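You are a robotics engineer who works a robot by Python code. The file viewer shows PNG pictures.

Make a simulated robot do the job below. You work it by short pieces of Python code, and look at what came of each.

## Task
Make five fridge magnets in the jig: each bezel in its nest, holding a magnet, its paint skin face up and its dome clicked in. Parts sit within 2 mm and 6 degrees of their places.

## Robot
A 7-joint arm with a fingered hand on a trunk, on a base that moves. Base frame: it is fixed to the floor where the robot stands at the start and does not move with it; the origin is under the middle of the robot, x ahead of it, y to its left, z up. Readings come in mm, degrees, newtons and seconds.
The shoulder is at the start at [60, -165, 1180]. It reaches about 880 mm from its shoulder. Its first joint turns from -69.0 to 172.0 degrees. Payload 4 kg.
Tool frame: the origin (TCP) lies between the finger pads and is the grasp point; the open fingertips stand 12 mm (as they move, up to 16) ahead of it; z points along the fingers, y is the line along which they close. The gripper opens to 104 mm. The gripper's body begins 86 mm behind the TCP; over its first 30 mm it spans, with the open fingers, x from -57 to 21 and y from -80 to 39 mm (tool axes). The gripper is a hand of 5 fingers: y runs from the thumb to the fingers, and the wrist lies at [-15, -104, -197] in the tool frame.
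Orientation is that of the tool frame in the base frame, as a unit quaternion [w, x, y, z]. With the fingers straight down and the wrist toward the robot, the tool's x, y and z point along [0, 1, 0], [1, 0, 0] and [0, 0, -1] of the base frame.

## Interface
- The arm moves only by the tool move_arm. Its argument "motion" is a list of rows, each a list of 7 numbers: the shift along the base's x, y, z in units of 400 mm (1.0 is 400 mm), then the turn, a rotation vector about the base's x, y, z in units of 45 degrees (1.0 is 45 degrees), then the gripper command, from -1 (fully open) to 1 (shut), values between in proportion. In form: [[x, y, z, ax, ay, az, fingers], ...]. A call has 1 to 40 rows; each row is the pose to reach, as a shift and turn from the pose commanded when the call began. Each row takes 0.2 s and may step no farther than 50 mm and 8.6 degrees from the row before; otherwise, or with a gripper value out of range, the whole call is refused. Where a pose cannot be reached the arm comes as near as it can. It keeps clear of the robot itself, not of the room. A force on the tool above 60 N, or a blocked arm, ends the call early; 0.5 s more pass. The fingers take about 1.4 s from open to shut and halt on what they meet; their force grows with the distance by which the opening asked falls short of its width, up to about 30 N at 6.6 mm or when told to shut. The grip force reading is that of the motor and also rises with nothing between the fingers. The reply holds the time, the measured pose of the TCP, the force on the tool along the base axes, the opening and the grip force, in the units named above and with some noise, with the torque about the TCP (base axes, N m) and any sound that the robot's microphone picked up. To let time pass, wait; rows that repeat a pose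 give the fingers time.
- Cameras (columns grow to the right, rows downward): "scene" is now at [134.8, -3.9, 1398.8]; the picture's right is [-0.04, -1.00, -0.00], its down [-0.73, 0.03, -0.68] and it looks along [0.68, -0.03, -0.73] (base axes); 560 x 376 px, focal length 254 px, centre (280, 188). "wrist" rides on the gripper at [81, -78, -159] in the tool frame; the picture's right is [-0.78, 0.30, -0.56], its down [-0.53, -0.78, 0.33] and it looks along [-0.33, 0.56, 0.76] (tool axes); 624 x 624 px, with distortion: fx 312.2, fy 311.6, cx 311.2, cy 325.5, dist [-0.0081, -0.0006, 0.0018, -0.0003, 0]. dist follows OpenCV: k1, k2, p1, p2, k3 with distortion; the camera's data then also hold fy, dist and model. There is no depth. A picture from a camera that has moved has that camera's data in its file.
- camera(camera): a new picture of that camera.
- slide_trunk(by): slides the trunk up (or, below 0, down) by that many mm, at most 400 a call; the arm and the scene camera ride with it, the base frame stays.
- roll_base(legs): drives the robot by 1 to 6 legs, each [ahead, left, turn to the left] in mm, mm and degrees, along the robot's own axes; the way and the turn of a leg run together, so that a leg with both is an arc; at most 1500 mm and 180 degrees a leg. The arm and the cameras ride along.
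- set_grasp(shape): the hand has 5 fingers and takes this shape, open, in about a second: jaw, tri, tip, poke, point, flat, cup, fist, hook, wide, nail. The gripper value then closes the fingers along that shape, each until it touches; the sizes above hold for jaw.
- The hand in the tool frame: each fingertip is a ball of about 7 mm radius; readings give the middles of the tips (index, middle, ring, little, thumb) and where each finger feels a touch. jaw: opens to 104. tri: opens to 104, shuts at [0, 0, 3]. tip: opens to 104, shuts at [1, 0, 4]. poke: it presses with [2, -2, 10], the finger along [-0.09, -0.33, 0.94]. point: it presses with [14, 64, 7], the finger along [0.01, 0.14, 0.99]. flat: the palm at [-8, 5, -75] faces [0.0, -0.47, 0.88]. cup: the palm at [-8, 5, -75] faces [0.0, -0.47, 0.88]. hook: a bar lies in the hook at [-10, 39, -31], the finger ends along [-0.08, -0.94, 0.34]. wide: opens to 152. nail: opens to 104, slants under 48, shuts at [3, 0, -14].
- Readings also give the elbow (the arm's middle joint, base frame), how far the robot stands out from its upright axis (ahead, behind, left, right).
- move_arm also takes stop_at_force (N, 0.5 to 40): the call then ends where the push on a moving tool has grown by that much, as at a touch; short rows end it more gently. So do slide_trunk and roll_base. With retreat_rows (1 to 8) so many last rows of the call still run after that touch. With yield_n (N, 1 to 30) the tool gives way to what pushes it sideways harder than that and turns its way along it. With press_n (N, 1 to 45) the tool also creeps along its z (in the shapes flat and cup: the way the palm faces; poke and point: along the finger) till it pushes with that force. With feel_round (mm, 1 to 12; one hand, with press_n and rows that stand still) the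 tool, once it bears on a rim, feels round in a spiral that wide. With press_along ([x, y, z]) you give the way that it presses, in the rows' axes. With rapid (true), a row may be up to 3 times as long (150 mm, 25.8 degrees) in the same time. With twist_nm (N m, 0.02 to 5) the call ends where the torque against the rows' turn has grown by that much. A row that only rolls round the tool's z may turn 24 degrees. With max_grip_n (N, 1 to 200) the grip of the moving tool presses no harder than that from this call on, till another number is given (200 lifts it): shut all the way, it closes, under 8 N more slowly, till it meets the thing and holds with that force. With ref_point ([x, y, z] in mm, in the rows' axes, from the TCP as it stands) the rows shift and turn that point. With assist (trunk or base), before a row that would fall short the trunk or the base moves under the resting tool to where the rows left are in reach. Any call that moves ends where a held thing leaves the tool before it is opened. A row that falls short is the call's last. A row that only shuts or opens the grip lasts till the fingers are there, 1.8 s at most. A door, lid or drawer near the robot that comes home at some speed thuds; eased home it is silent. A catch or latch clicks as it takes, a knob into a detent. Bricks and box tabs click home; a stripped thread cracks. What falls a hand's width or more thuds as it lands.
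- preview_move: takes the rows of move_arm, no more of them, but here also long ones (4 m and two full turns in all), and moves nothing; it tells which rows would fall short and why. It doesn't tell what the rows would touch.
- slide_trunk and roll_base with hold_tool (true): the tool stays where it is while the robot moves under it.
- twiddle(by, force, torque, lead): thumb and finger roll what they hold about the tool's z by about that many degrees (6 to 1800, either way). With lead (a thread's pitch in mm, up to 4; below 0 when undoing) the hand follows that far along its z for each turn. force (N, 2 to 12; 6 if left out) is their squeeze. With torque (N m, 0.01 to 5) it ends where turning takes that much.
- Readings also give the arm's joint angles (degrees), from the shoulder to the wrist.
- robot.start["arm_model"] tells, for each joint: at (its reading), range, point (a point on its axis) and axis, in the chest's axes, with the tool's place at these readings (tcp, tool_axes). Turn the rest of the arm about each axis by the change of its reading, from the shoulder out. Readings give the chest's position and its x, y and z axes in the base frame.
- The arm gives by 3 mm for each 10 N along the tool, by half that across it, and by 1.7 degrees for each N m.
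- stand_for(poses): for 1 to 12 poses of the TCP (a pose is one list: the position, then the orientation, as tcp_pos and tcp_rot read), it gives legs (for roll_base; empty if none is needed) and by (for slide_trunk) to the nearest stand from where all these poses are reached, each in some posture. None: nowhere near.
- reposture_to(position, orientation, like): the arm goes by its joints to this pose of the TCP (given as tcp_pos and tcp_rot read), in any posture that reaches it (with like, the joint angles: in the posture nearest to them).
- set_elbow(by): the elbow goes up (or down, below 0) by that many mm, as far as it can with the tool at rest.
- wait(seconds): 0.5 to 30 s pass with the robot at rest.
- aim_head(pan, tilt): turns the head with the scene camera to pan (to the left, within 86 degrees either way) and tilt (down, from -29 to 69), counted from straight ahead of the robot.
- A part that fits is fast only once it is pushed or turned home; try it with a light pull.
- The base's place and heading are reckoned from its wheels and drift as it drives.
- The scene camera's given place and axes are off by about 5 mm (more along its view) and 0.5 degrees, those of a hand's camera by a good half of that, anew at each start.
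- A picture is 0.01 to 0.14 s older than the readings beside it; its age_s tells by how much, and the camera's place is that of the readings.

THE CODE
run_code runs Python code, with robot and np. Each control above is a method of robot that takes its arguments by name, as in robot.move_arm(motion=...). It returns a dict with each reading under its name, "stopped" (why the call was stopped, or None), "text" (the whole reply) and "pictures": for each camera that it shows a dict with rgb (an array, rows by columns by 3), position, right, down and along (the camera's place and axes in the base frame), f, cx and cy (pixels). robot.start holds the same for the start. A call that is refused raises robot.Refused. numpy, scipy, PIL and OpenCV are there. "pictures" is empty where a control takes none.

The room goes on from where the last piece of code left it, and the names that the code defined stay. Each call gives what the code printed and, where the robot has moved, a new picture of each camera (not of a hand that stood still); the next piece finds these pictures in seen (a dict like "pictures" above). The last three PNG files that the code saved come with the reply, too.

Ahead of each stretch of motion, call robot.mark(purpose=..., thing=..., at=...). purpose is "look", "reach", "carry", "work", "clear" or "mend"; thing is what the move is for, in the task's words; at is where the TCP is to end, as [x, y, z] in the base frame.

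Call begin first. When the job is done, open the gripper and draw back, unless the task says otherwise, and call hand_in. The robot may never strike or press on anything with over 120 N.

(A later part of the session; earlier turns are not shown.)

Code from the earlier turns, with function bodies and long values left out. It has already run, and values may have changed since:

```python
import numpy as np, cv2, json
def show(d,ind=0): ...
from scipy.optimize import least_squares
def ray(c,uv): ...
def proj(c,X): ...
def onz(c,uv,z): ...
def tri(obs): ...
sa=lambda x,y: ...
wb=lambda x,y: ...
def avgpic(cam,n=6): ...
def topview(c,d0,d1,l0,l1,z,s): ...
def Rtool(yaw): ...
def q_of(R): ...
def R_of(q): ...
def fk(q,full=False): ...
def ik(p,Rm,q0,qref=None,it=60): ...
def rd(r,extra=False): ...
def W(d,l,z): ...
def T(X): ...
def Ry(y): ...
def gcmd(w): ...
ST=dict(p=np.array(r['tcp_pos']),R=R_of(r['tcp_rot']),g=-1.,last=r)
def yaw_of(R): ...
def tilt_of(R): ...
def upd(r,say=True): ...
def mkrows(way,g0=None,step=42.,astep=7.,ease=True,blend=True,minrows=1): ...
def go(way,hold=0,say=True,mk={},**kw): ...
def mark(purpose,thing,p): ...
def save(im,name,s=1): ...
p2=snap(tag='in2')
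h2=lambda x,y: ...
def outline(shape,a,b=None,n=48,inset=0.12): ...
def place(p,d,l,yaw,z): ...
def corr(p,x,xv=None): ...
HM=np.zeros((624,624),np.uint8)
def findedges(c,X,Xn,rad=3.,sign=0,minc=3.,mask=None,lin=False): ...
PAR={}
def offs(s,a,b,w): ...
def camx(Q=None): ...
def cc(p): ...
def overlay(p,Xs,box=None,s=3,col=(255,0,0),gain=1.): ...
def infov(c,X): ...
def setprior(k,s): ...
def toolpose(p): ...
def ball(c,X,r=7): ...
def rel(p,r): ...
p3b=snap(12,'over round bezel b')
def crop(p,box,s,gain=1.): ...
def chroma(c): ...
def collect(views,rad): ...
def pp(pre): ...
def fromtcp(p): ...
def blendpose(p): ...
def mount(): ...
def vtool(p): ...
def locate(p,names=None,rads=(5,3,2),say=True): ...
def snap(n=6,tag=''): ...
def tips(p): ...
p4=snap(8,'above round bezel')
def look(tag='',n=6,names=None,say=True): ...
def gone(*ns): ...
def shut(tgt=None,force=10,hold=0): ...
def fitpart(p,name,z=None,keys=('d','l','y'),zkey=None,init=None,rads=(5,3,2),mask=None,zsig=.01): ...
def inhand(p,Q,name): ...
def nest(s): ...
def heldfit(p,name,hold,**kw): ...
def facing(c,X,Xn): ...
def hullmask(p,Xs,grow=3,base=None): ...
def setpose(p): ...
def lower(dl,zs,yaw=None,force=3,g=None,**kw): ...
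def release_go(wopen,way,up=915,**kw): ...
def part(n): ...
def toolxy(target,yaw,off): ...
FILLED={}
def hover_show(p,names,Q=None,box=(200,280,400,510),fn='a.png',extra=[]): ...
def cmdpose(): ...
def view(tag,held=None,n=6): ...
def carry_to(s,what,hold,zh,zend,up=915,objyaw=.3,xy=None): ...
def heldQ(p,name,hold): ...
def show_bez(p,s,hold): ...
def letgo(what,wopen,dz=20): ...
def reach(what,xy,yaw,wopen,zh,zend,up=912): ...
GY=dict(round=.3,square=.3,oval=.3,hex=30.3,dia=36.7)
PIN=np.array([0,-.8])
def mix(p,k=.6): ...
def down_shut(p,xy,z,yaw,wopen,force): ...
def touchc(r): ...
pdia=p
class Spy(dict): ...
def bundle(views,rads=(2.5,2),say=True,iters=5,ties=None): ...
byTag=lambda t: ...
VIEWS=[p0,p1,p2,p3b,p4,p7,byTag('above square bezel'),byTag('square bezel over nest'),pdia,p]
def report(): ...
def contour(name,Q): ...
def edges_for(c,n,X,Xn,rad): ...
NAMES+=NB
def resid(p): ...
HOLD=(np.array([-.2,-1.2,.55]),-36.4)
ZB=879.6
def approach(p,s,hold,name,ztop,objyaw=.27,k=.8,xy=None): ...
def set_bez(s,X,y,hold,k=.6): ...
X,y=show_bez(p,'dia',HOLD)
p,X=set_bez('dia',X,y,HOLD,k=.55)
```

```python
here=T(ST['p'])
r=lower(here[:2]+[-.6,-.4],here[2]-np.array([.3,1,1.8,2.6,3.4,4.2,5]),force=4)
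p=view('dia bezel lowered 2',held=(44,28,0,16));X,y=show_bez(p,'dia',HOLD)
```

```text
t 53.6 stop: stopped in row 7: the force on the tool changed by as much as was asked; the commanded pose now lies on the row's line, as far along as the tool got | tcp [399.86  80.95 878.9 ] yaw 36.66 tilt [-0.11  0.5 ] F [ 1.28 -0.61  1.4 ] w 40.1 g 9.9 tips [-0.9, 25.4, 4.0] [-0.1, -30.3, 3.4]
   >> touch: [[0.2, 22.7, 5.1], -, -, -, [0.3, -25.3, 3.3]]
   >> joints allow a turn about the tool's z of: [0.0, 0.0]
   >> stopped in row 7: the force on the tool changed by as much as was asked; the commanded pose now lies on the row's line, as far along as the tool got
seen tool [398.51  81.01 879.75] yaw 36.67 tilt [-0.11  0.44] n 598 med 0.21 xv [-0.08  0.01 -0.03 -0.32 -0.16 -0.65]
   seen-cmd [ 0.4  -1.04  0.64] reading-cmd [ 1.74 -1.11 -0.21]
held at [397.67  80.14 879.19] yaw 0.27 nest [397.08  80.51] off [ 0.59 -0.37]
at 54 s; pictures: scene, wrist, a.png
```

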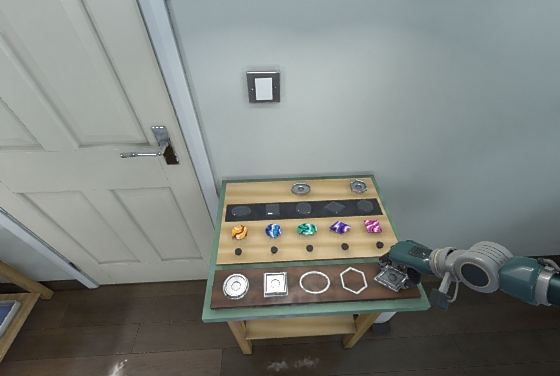

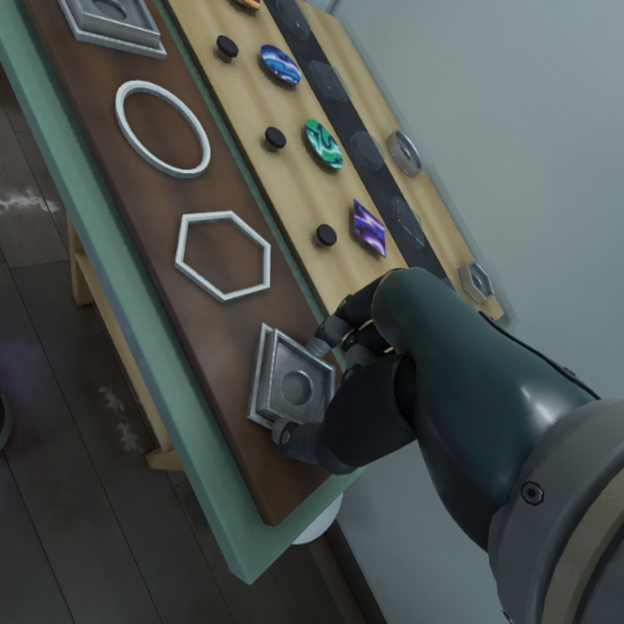

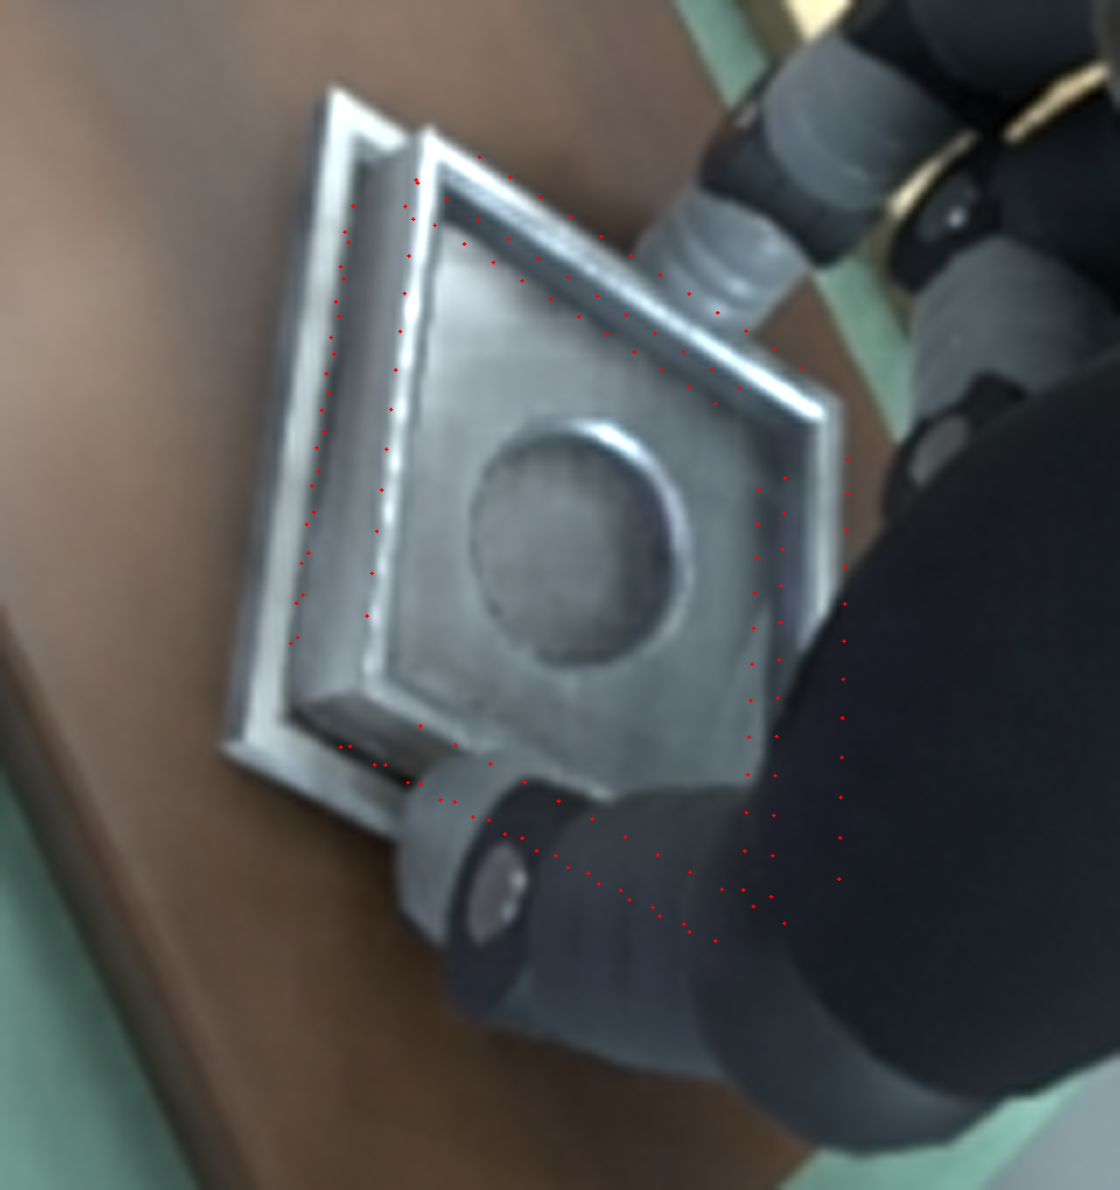

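```python
r=letgo('diamond bezel',60);FILLED={k:ZB for k in FILLED};FILLED['dia']=ZB
b=toolxy(part('bez_hex'),GY['hex'],PIN)
r=reach('hexagon bezel',b,GY['hex'],65,890,874)
p=view('above hex bezel');Q=fitpart(p,'bez_hex');hover_show(p,['bez_hex'],Q);print(b,r['joint angles'])
```

```text
t 55.4 stop: None | tcp [397.65  80.24 900.5 ] yaw 36.74 tilt [-0.11  0.5 ] F [0.5  0.35 0.4 ] w 63.1 g 0.0 tips [0.4, 37.5, 4.1] [0.0, -38.6, 3.1]
   >> joints allow a turn about the tool's z of: [0.0, 0.0]
t 58.7 stop: None | tcp [725.83  81.17 890.1 ] yaw 30.41 tilt [ 0.01 -0.36] F [ 0.53 -0.41 -0.4 ] w 67.5 g 0.1 tips [-0.6, 38.8, 4.3] [0.7, -40.0, 2.6]
   >> joints allow a turn about the tool's z of: [10.0, -10.0]
seen tool [725.32  82.25 889.5 ] yaw 30.47 tilt [-0.03 -0.35] n 330 med 0.11 xv [ 0.07 -0.01 -0.04 -0.33 -0.21  0.2 ]
   seen-cmd [ 0.58 -0.32 -0.35] reading-cmd [ 1.09 -1.39  0.25]
bez_hex fit [723.76  82.19   0.3  873.48] n 40 med 0.20
[724.8   82.47] [72.0, 35.0, -90.0, 35.7, 116.0, -41.9, -45.4]
at 59 s; pictures: scene, wrist, a.png
```

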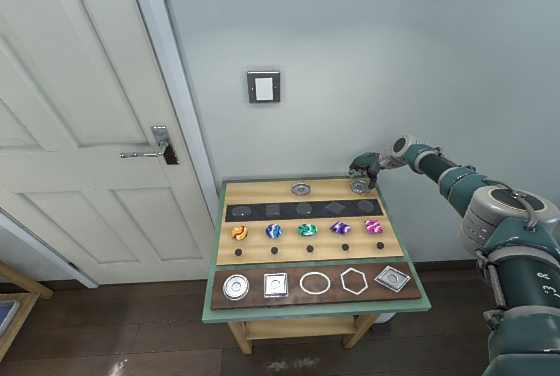

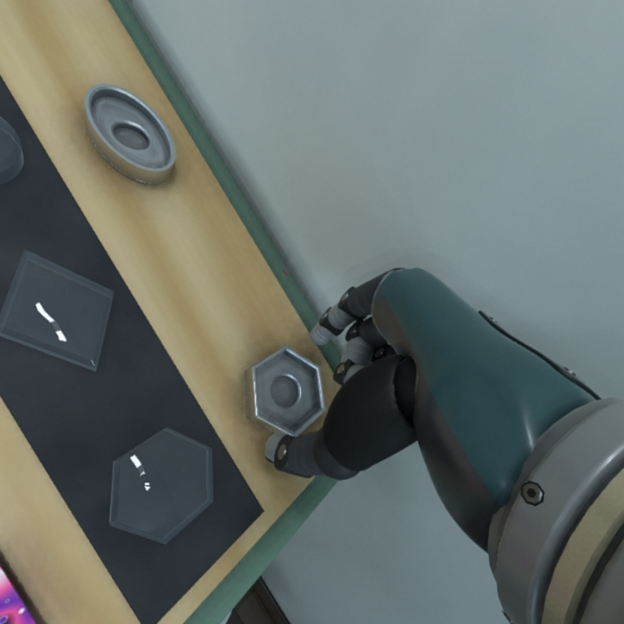

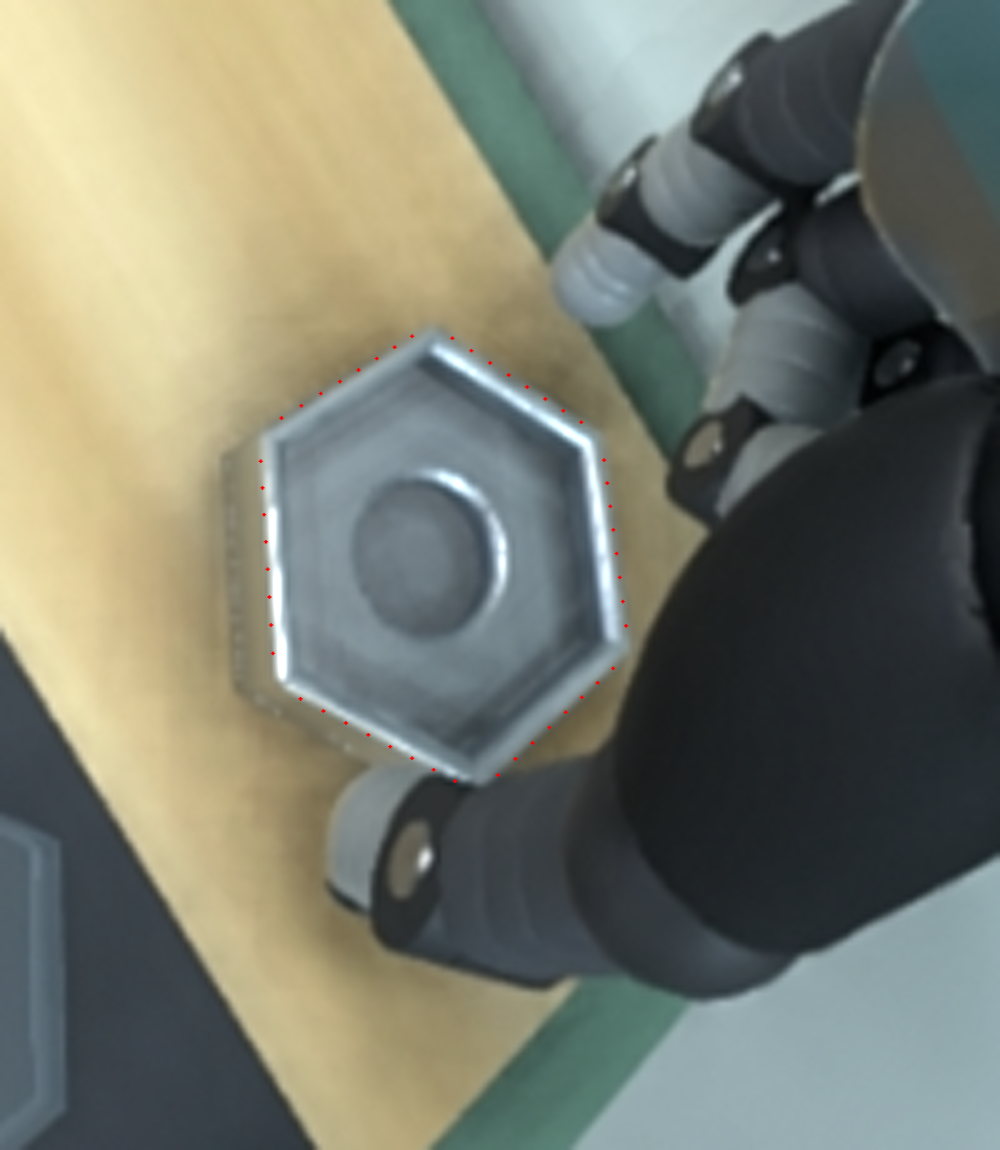

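```python
VIEWS.append(p)
def gripped(r,lo,hi):
    tc=r.get('touch');return bool(tc and tc[0] and tc[4] and lo<np.linalg.norm(np.array(tc[0])-tc[4])<hi)
r=down_shut(p,toolxy(part('bez_hex'),30.3,PIN),874.3,30.3,60,10)
gone('bez_hex')
pg=view('gripped hex bezel',held=(32,30,0,16));Q=fitpart(pg,'bez_hex',mask=HM);HOLD=inhand(pg,Q,'bez_hex');print(HOLD)
hover_show(pg,['bez_hex'],Q,fn='b.png')
if gripped(r,49,56):
    r=carry_to('hex','hexagon bezel',HOLD,888,880)
    p=view('hex bezel over nest',held=(31,28,0,16));X,y=show_bez(p,'hex',HOLD)
```

```text
t 61.1 stop: None | tcp [725.31  81.81 874.3 ] yaw 30.41 tilt [-0.08  0.14] F [-0.92  1.   -0.4 ] w 46.1 g 10.3 tips [-0.4, 29.0, 3.9] [-0.6, -33.0, 2.7]
   >> mean force: [-0.01, -0.01, 0.04]
   >> touch: [[0.4, 24.7, 4.3], -, -, -, [-0.7, -26.2, 3.1]]
   >> joints allow a turn about the tool's z of: [10.0, 0.0]
seen tool [724.6   83.34 874.37] yaw 30.48 tilt [-0.08  0.23] n 278 med 0.12 xv [ 0.09 -0.02  0.02  0.12 -0.32 -0.41]
   seen-cmd [ 0.42  0.22 -0.03] reading-cmd [ 1.12 -1.31 -0.1 ]
bez_hex fit [723.74  82.04  -0.07 873.48] n 20 med 0.10
(array([-0.69, -1.4 ,  0.88]), np.float64(-30.546168850584166))
t 64.4 stop: None | tcp [398.89 182.69 887.9 ] yaw 30.73 tilt [0.14 0.08] F [-0.43  0.9  -0.5 ] w 45.7 g 10.0 tips [-0.4, 29.0, 3.9] [-0.6, -33.0, 2.7]
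   >> touch: [[0.0, 25.3, 4.0], -, -, -, [0.2, -28.2, 3.8]]
   >> joints allow a turn about the tool's z of: [130.0, -10.0]
seen tool [397.85 181.53 888.63] yaw 30.74 tilt [0.11 0.09] n 629 med 0.18 xv [ 0.01 -0.03 -0.03  0.01  0.72 -0.65]
   seen-cmd [ 0.41 -0.34  0.63] reading-cmd [ 1.46  0.81 -0.1 ]
held at [397.   180.22 887.75] yaw 0.19 nest [396.62 180.51] off [ 0.38 -0.28]
at 64 s; pictures: scene, wrist, b.png, a.png
```

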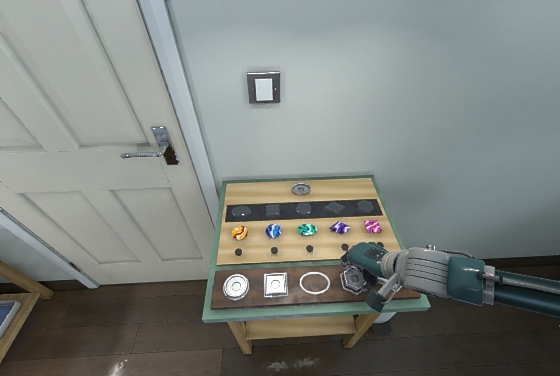

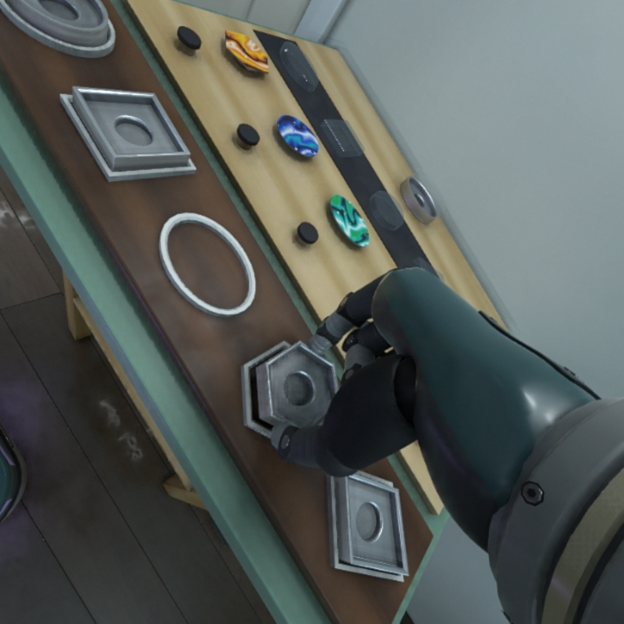

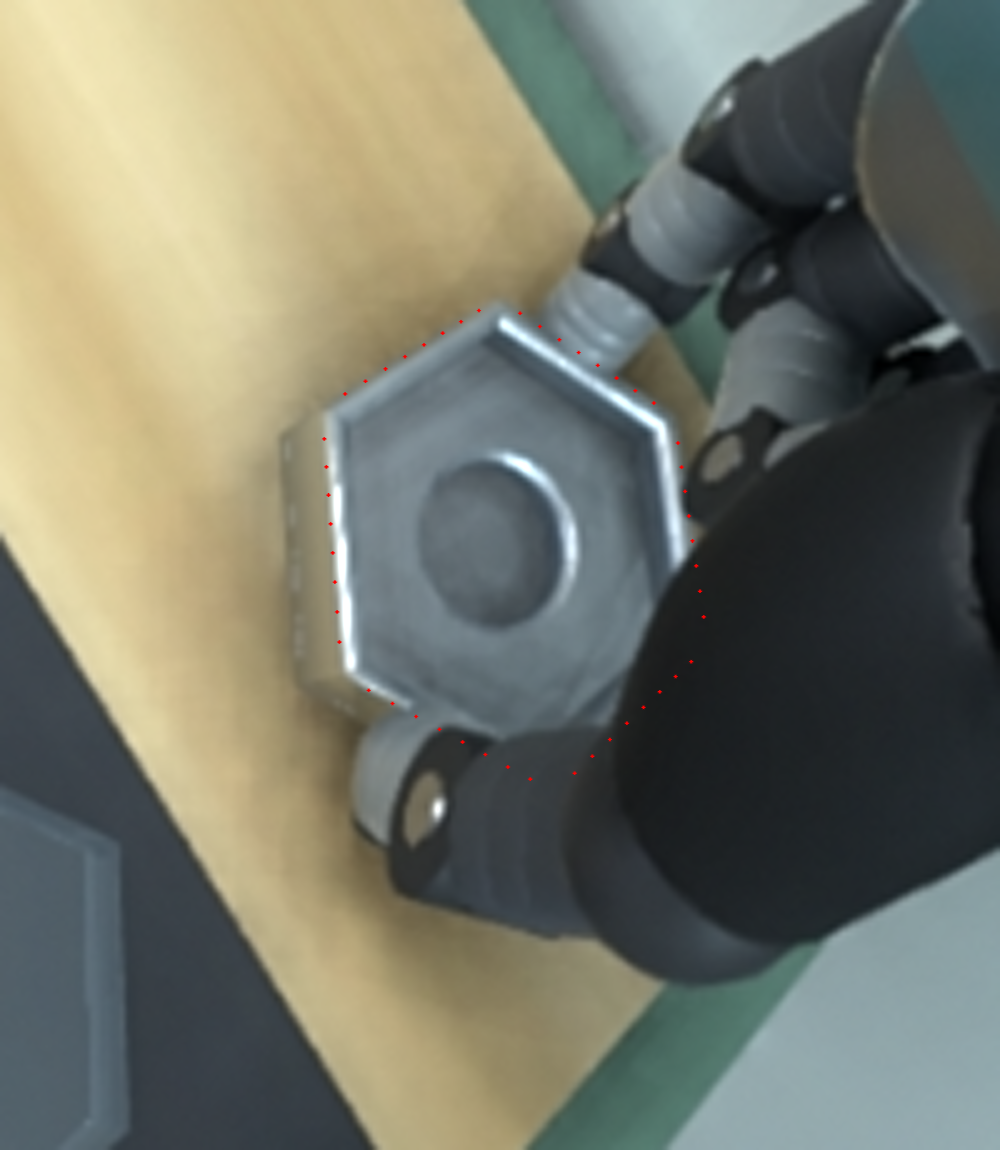

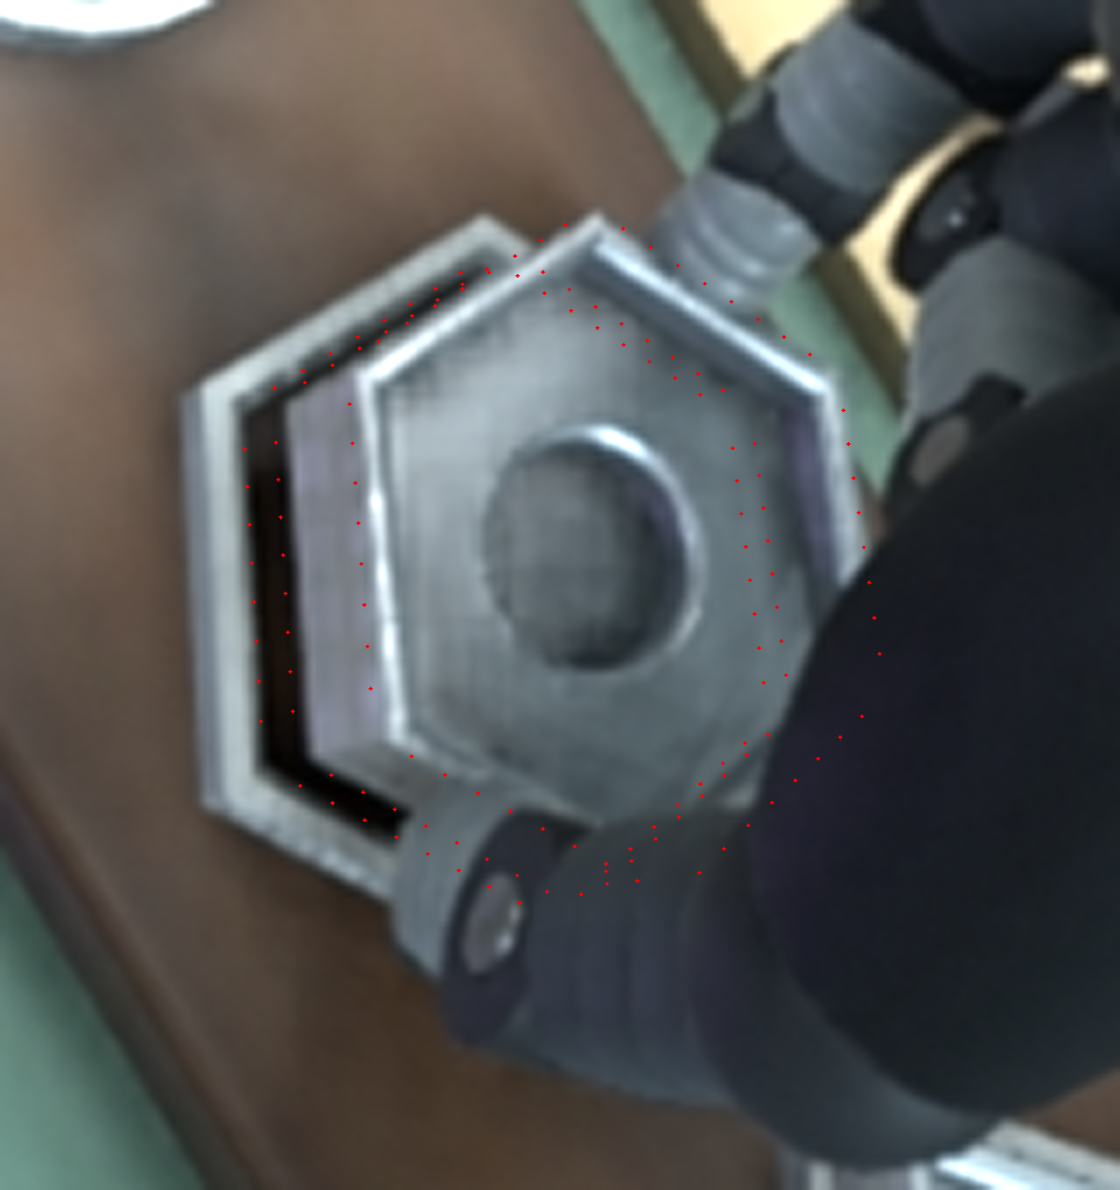

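```python
VIEWS.append(p)
def set_bez(s,X,y,hold,k=.5,adj=(0,0)):
    here=T(ST['p']);d=(nest(s)-X[:2]+adj)*k;zc=ZB+hold[0][2]
    zs=[z for z in [zc+8,zc+5.5,*np.arange(zc+4.3,zc-3,-1.1)] if z<here[2]-.5]
    r=lower(here[:2]+d,zs,yaw=None,force=4)
    p=view(s+' bezel lowered',held=(36,30,0,16));X,y=show_bez(p,s,hold);return p,X
p,X=set_bez('hex',X,y,HOLD,adj=(-.2,.3))
if X[2]<ZB+.8:
    r=letgo('hexagon bezel',63);FILLED['hex']=ZB
    b=toolxy(part('bez_oval'),GY['oval'],PIN)
    r=reach('oval bezel',b,GY['oval'],60,890,874)
    p=view('above oval bezel');Q=fitpart(p,'bez_oval');hover_show(p,['bez_oval'],Q,fn='b.png');print(b,r['joint angles'])
```

```text
t 66.6 stop: stopped in row 8: the force on the tool changed by as much as was asked; the commanded pose now lies on the row's line, as far along as the tool got | tcp [396.91 182.42 880.  ] yaw 30.73 tilt [0.14 0.08] F [-1.47  0.3   0.9 ] w 45.7 g 9.4 tips [-0.4, 29.0, 3.9] [-0.6, -33.0, 2.7]
   >> touch: [[-0.2, 24.6, 3.9], -, -, -, [0.2, -28.2, 3.0]]
   >> joints allow a turn about the tool's z of: [130.0, -10.0]
   >> stopped in row 8: the force on the tool changed by as much as was asked; the commanded pose now lies on the row's line, as far along as the tool got
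seen tool [397.28 182.19 880.67] yaw 30.76 tilt [0.12 0.11] n 599 med 0.18 xv [-0.01 -0.04  0.05  1.14 -0.67 -0.15]
   seen-cmd [0.2  0.04 0.06] reading-cmd [-0.17  0.27 -0.61]
held at [396.43 180.88 879.78] yaw 0.22 nest [396.62 180.51] off [-0.19  0.38]
t 68.5 stop: None | tcp [397.57 181.96 901.  ] yaw 30.73 tilt [0.07 0.22] F [-0.34  0.72  0.  ] w 62.7 g 0.1 tips [0.7, 37.6, 3.2] [0.0, -39.8, 3.5]
   >> joints allow a turn about the tool's z of: [130.0, -10.0]
t 70.9 stop: None | tcp [725.65 281.85 889.3 ] yaw 0.39 tilt [-0.32 -0.07] F [0.23 0.22 0.2 ] w 59.8 g 0.0 tips [0.0, 37.0, 4.0] [0.6, -37.8, 3.2]
   >> joints allow a turn about the tool's z of: [70.0, -60.0]
seen tool [725.67 282.83 889.19] yaw 0.40 tilt [-0.43 -0.13] n 222 med 0.11 xv [-0.06 -0.02 -0.05 -0.55 -0.53 -0.09]
   seen-cmd [ 2.09  0.9  -1.01] reading-cmd [ 2.07 -0.08 -0.9 ]
bez_oval fit [723.32 282.02   0.19 873.48] n 31 med 0.18
[723.95 282.07] [73.3, 23.8, -94.1, 60.2, 51.5, -46.5, 53.1]
at 71 s; pictures: scene, wrist, a.png, b.png
```

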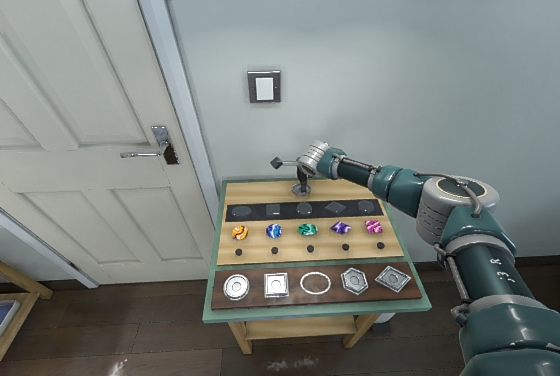

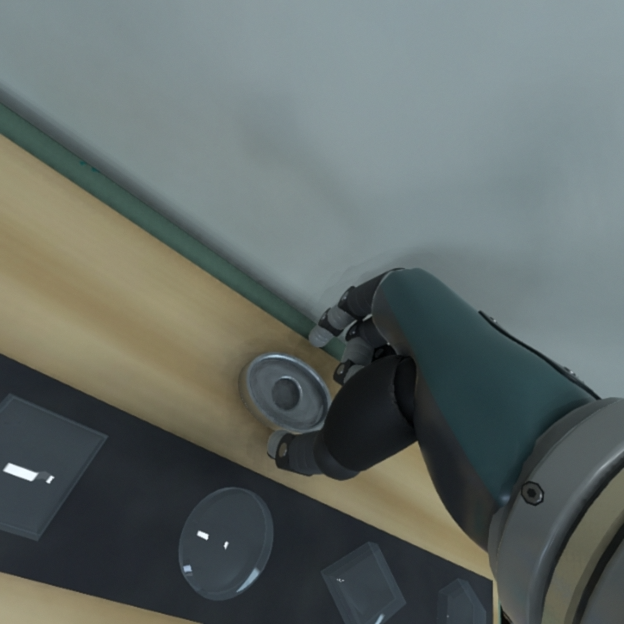

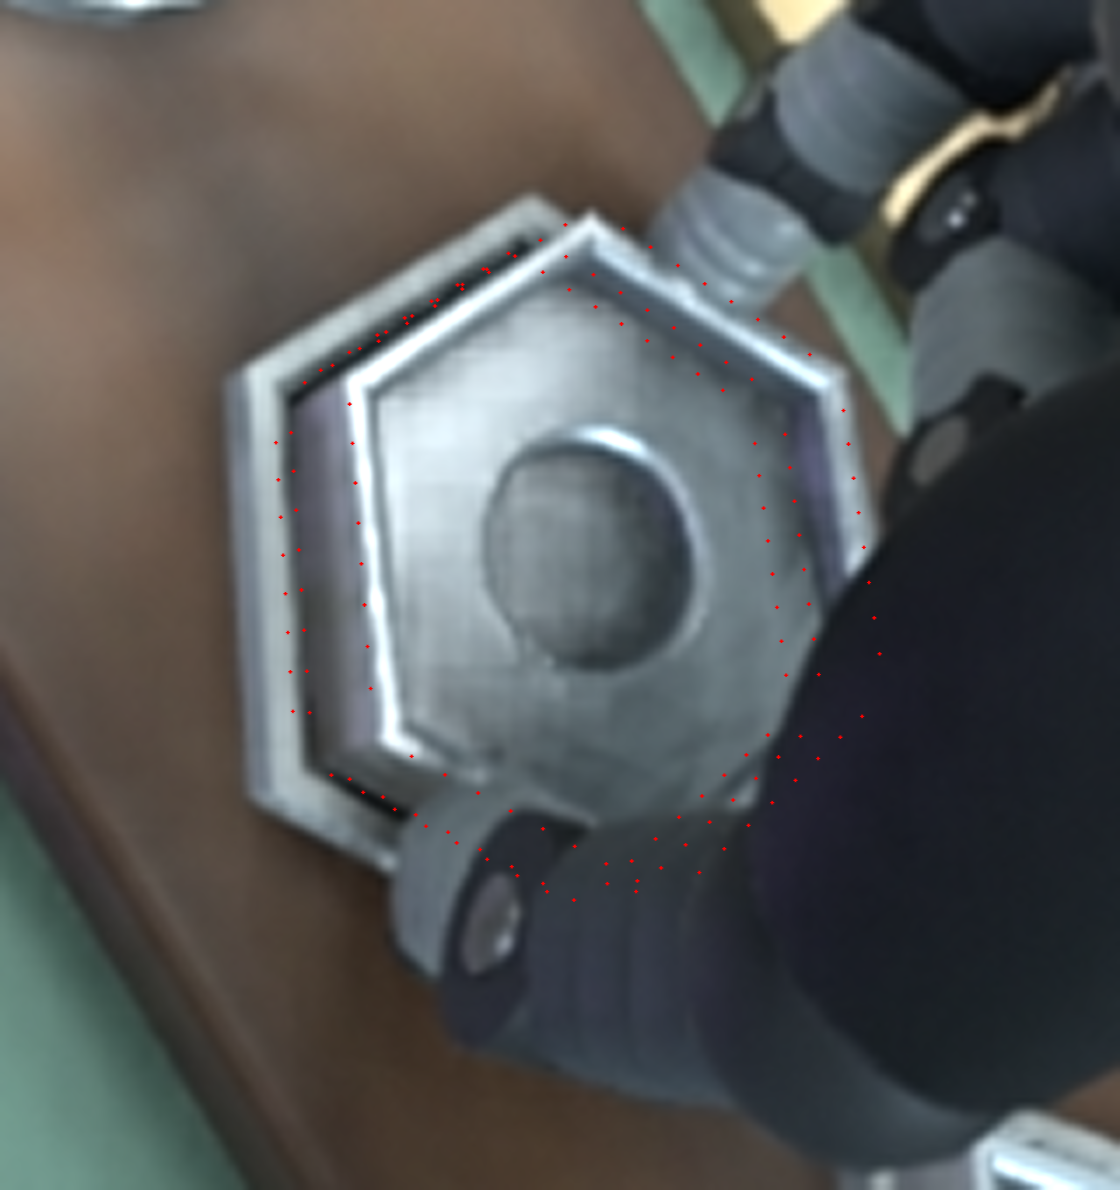

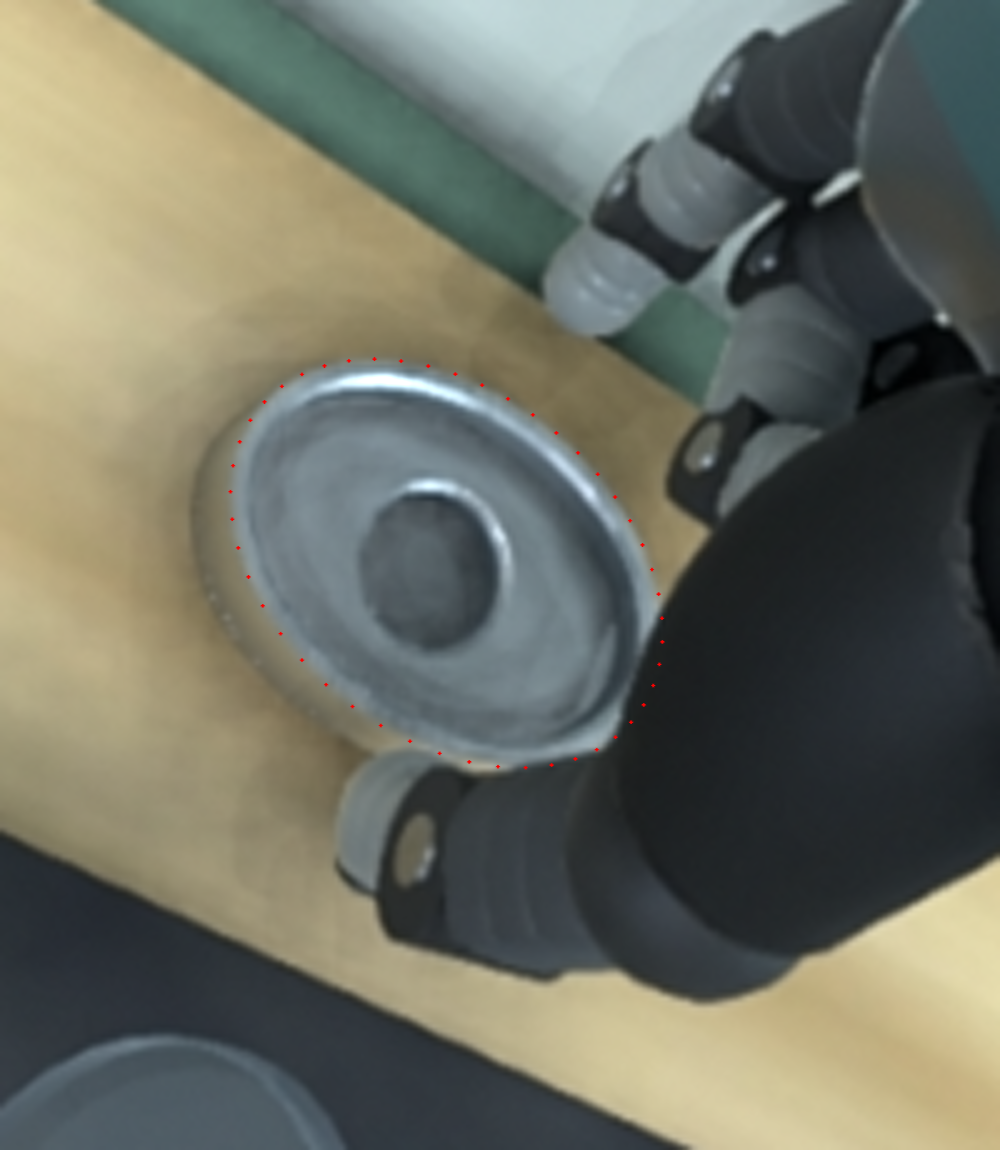

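```python
r=down_shut(p,toolxy(part('bez_oval'),.3,PIN),874.3,.3,55,10)
gone('bez_oval')
pg=view('gripped oval bezel',held=(36,26,0,16));Q=fitpart(pg,'bez_oval',mask=HM);HOLD=inhand(pg,Q,'bez_oval');print(HOLD)
hover_show(pg,['bez_oval'],Q,fn='b.png')
if gripped(r,44,51):
    r=carry_to('oval','oval bezel',HOLD,888,880)
    p=view('oval bezel over nest',held=(36,26,0,16));X,y=show_bez(p,'oval',HOLD)
```

```text
t 73.8 stop: None | tcp [723.2  282.13 874.  ] yaw -0.18 tilt [ 0.13 -0.22] F [-0.18 -0.09  0.7 ] w 41.1 g 9.5 tips [0.1, 27.1, 3.7] [0.0, -28.6, 3.2]
   >> mean force: [-0.17, -0.11, 0.07]
   >> touch: [[-0.3, 23.0, 4.1], -, -, -, [0.1, -23.8, 2.8]]
   >> joints allow a turn about the tool's z of: [60.0, -20.0]
seen tool [723.04 282.76 873.92] yaw -0.04 tilt [ 0.15 -0.17] n 170 med 0.11 xv [ 0.08 -0.07 -0.03 -0.2   0.03 -0.4 ]
   seen-cmd [ 0.58  1.04 -0.83] reading-cmd [ 0.74  0.41 -0.75]
bez_oval fit [721.82 282.67  -3.46 873.48] n 23 med 0.14
(array([-0.09, -1.22,  0.43]), np.float64(-3.419689248797812))
t 76.5 stop: None | tcp [395.98 279.87 890.7 ] yaw 3.79 tilt [-0.06 -0.1 ] F [ 0.46  0.44 -0.2 ] w 41.1 g 10.5 tips [0.1, 27.1, 3.7] [0.0, -28.6, 3.2]
   >> touch: [[-0.7, 22.6, 3.7], -, -, -, [0.1, -23.6, 3.7]]
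   >> joints allow a turn about the tool's z of: [80.0, -60.0]
seen tool [396.27 279.66 888.99] yaw 3.83 tilt [-0.11 -0.19] n 543 med 0.13 xv [ 0.01  0.04 -0.06 -0.5   0.34  0.55]
   seen-cmd [-1.03 -1.14  1.15] reading-cmd [-1.32 -0.94  2.85]
held at [395.06 279.49 888.56] yaw 0.41 nest [396.13 280.5 ] off [-1.08 -1.01]
at 77 s; pictures: scene, wrist, b.png, a.png
```

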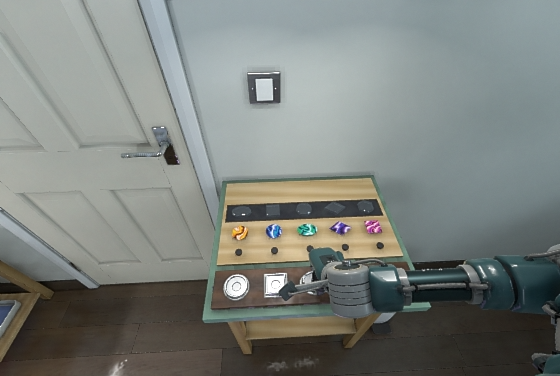

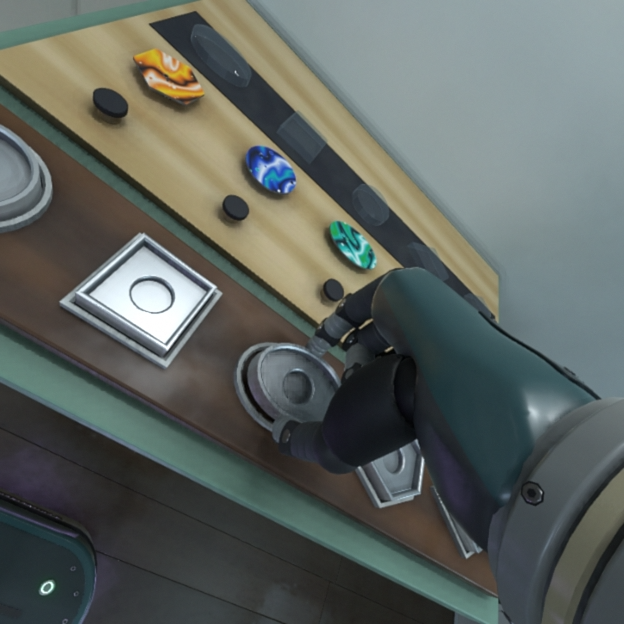

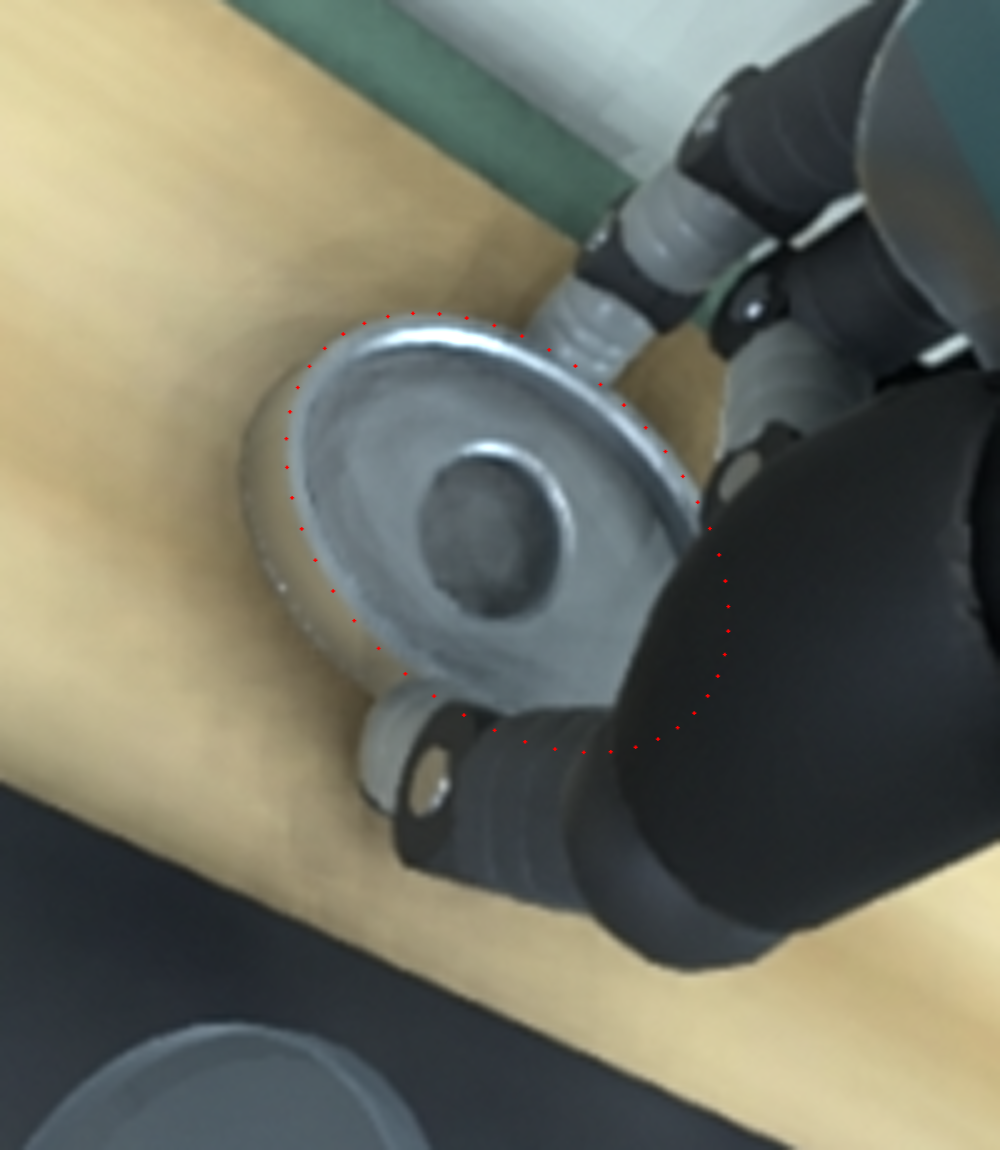

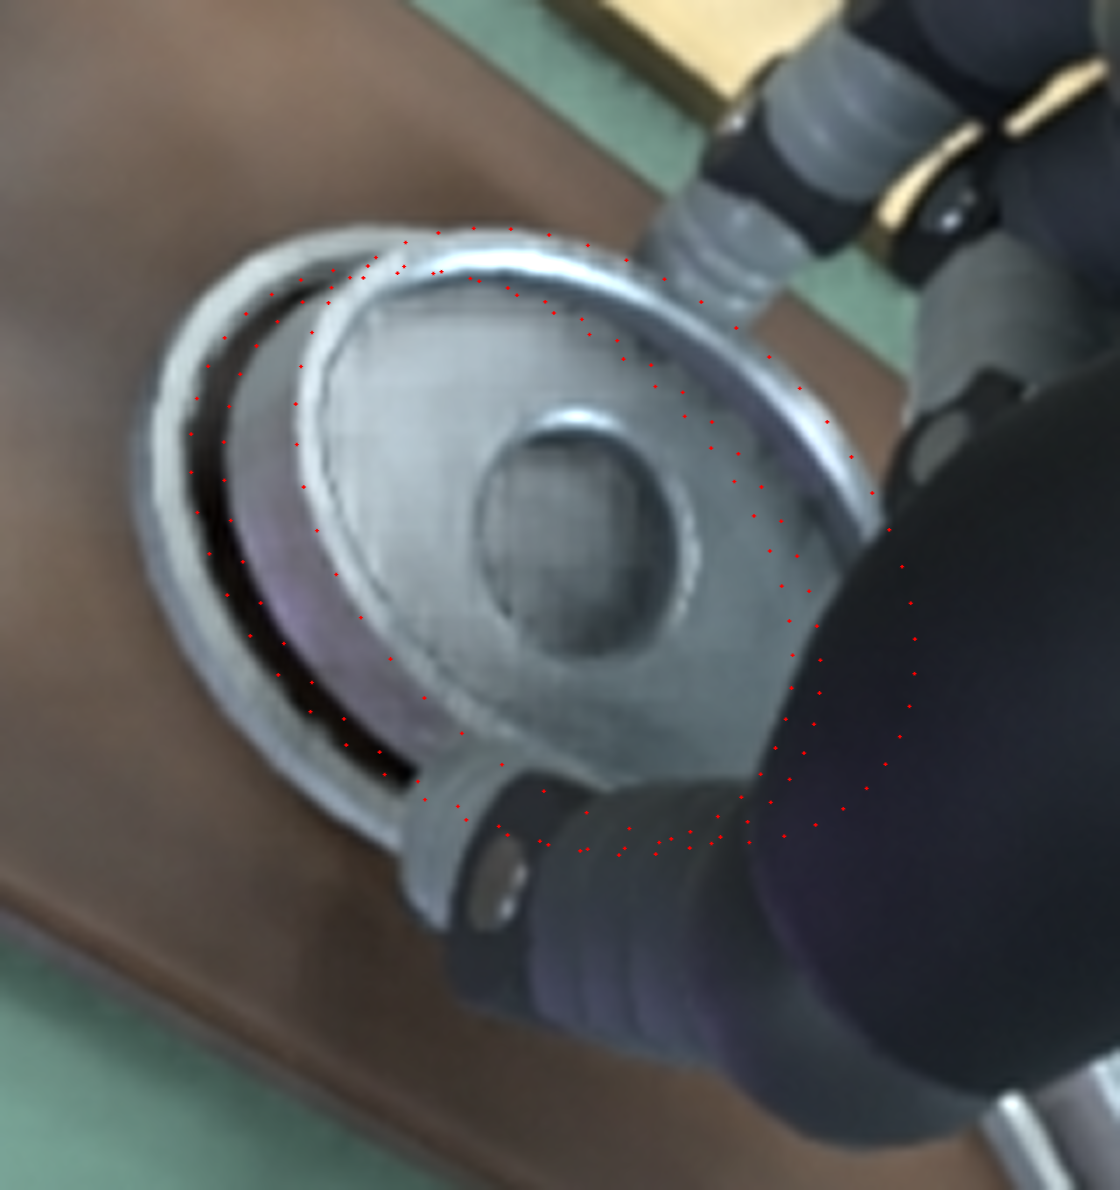

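```python
# pocket: radius and floor depth from views of the bezels on the tray
def pocket(xy,rad,z,n=40):
    o,nn=outline('round',rad,rad,n);return place(o,xy[0],xy[1],0,z),place(o+nn,xy[0],xy[1],0,z)
pv=[(p2,'square'),(p2,'dia'),(p2,'oval'),(p3b,'oval'),(p3b,'round'),(p4,'round'),(p4,'oval'),(byTag('above square bezel'),'square'),(pdia,'dia'),(pdia,'oval'),(byTag('above hex bezel'),'hex'),(byTag('above hex bezel'),'oval')]
for q,s in pv:
    if q not in () and not any(q is v for v in VIEWS): locate(q,say=False)
x=np.array([11.,6.])
for rad in(3,2,1.5):
    ob=[]
    for q,s in pv:
        c=cc(q);X,Xn=pocket(part('bez_'+s),x[0],PAR['z_bez']-x[1]);idx,e,nn,st=findedges(c,X,Xn,rad,1,minc=3)
        ok=facing(c,X[idx],Xn[idx])>-.05;ob.append((c,s,idx[ok],e[ok],nn[ok]))
    f=lambda x:np.concatenate([((proj(c,pocket(part('bez_'+s),x[0],PAR['z_bez']-x[1])[0][i])-e)*nn).sum(1) for c,s,i,e,nn in ob if len(i)])
    x=least_squares(f,x,loss='cauchy',f_scale=.3).x;print(x,np.median(abs(f(x))))
POCK=x
ims=[]
for q,s in [pv[0],pv[3],pv[5],pv[9]]:
    X=pocket(part('bez_'+s),x[0],PAR['z_bez']-x[1])[0];u=proj(cc(q),X).mean(0).astype(int)
    ims.append(overlay(q,[X],(u[0]-40,u[1]-35,u[0]+40,u[1]+35),8,gain=1.4))
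save(np.vstack([np.hstack(ims[:2]),np.hstack(ims[2:])]),'b.png')
def fitheldbez(p,s,hold):
    Q,X0,y0=heldQ(p,'bez_'+s,hold);c=cc(p);c['mask']=HM;x=np.array([X0[0],X0[1],y0,-.4])
    def mod(x):
        o,nn=outline(s,*offs(s,PAR['bez_%s_a'%s],PAR['bez_%s_b'%s],x[3]),72)
        return [(place(o,x[0],x[1],x[2],X0[2]-.4),place(o+nn,x[0],x[1],x[2],X0[2]-.4)),(place(o,x[0],x[1],x[2],X0[2]-14.4),place(o+nn,x[0],x[1],x[2],X0[2]-14.4)),pocket(x[:2],POCK[0],X0[2]-POCK[1])]
    for rad in(2.5,1.5,1.5):
        ob=[]
        for j,(X,Xn) in enumerate(mod(x)):
            idx,e,nn,st=findedges(c,X,Xn,rad,1 if j==2 else -1,minc=10 if j<2 else 4);f=facing(c,X[idx],Xn[idx]);ok=[f<-.05,f>.1,f>-.05][j];ob.append((idx[ok],e[ok],nn[ok]))
        f=lambda x:np.concatenate([((proj(c,m[0][i])-e)*nn).sum(1) for m,(i,e,nn) in zip(mod(x),ob) if len(i)])
        x=least_squares(f,x,loss='cauchy',f_scale=.3).x
    print('held fit',x,[len(o[0]) for o in ob],np.median(abs(f(x))),'was',X0,y0)
    save(overlay(p,[m[0] for m in mod(x)],box=(215,310,375,480),s=7,gain=1.5),'a.png')
    Q.update({'bez_%s_d'%s:x[0],'bez_%s_l'%s:x[1],'bez_%s_y'%s:x[2]});return inhand(p,Q,'bez_'+s)
H2=fitheldbez(p,'oval',HOLD);print(H2)
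```

```text
[11.56  6.32] 0.2769817543820181
[11.57  6.3 ] 0.27099828000406956
[11.59  6.27] 0.2404674325447021
held fit [395.41 280.01   1.52  -0.52] [5, 19, 15] 0.08331712698795998 was [395.06 279.49 888.56] 0.41243249196719134
(array([ 0.41, -0.83,  0.43]), np.float64(-2.3139439428222617))
at 77 s; pictures: b.png, a.png
```

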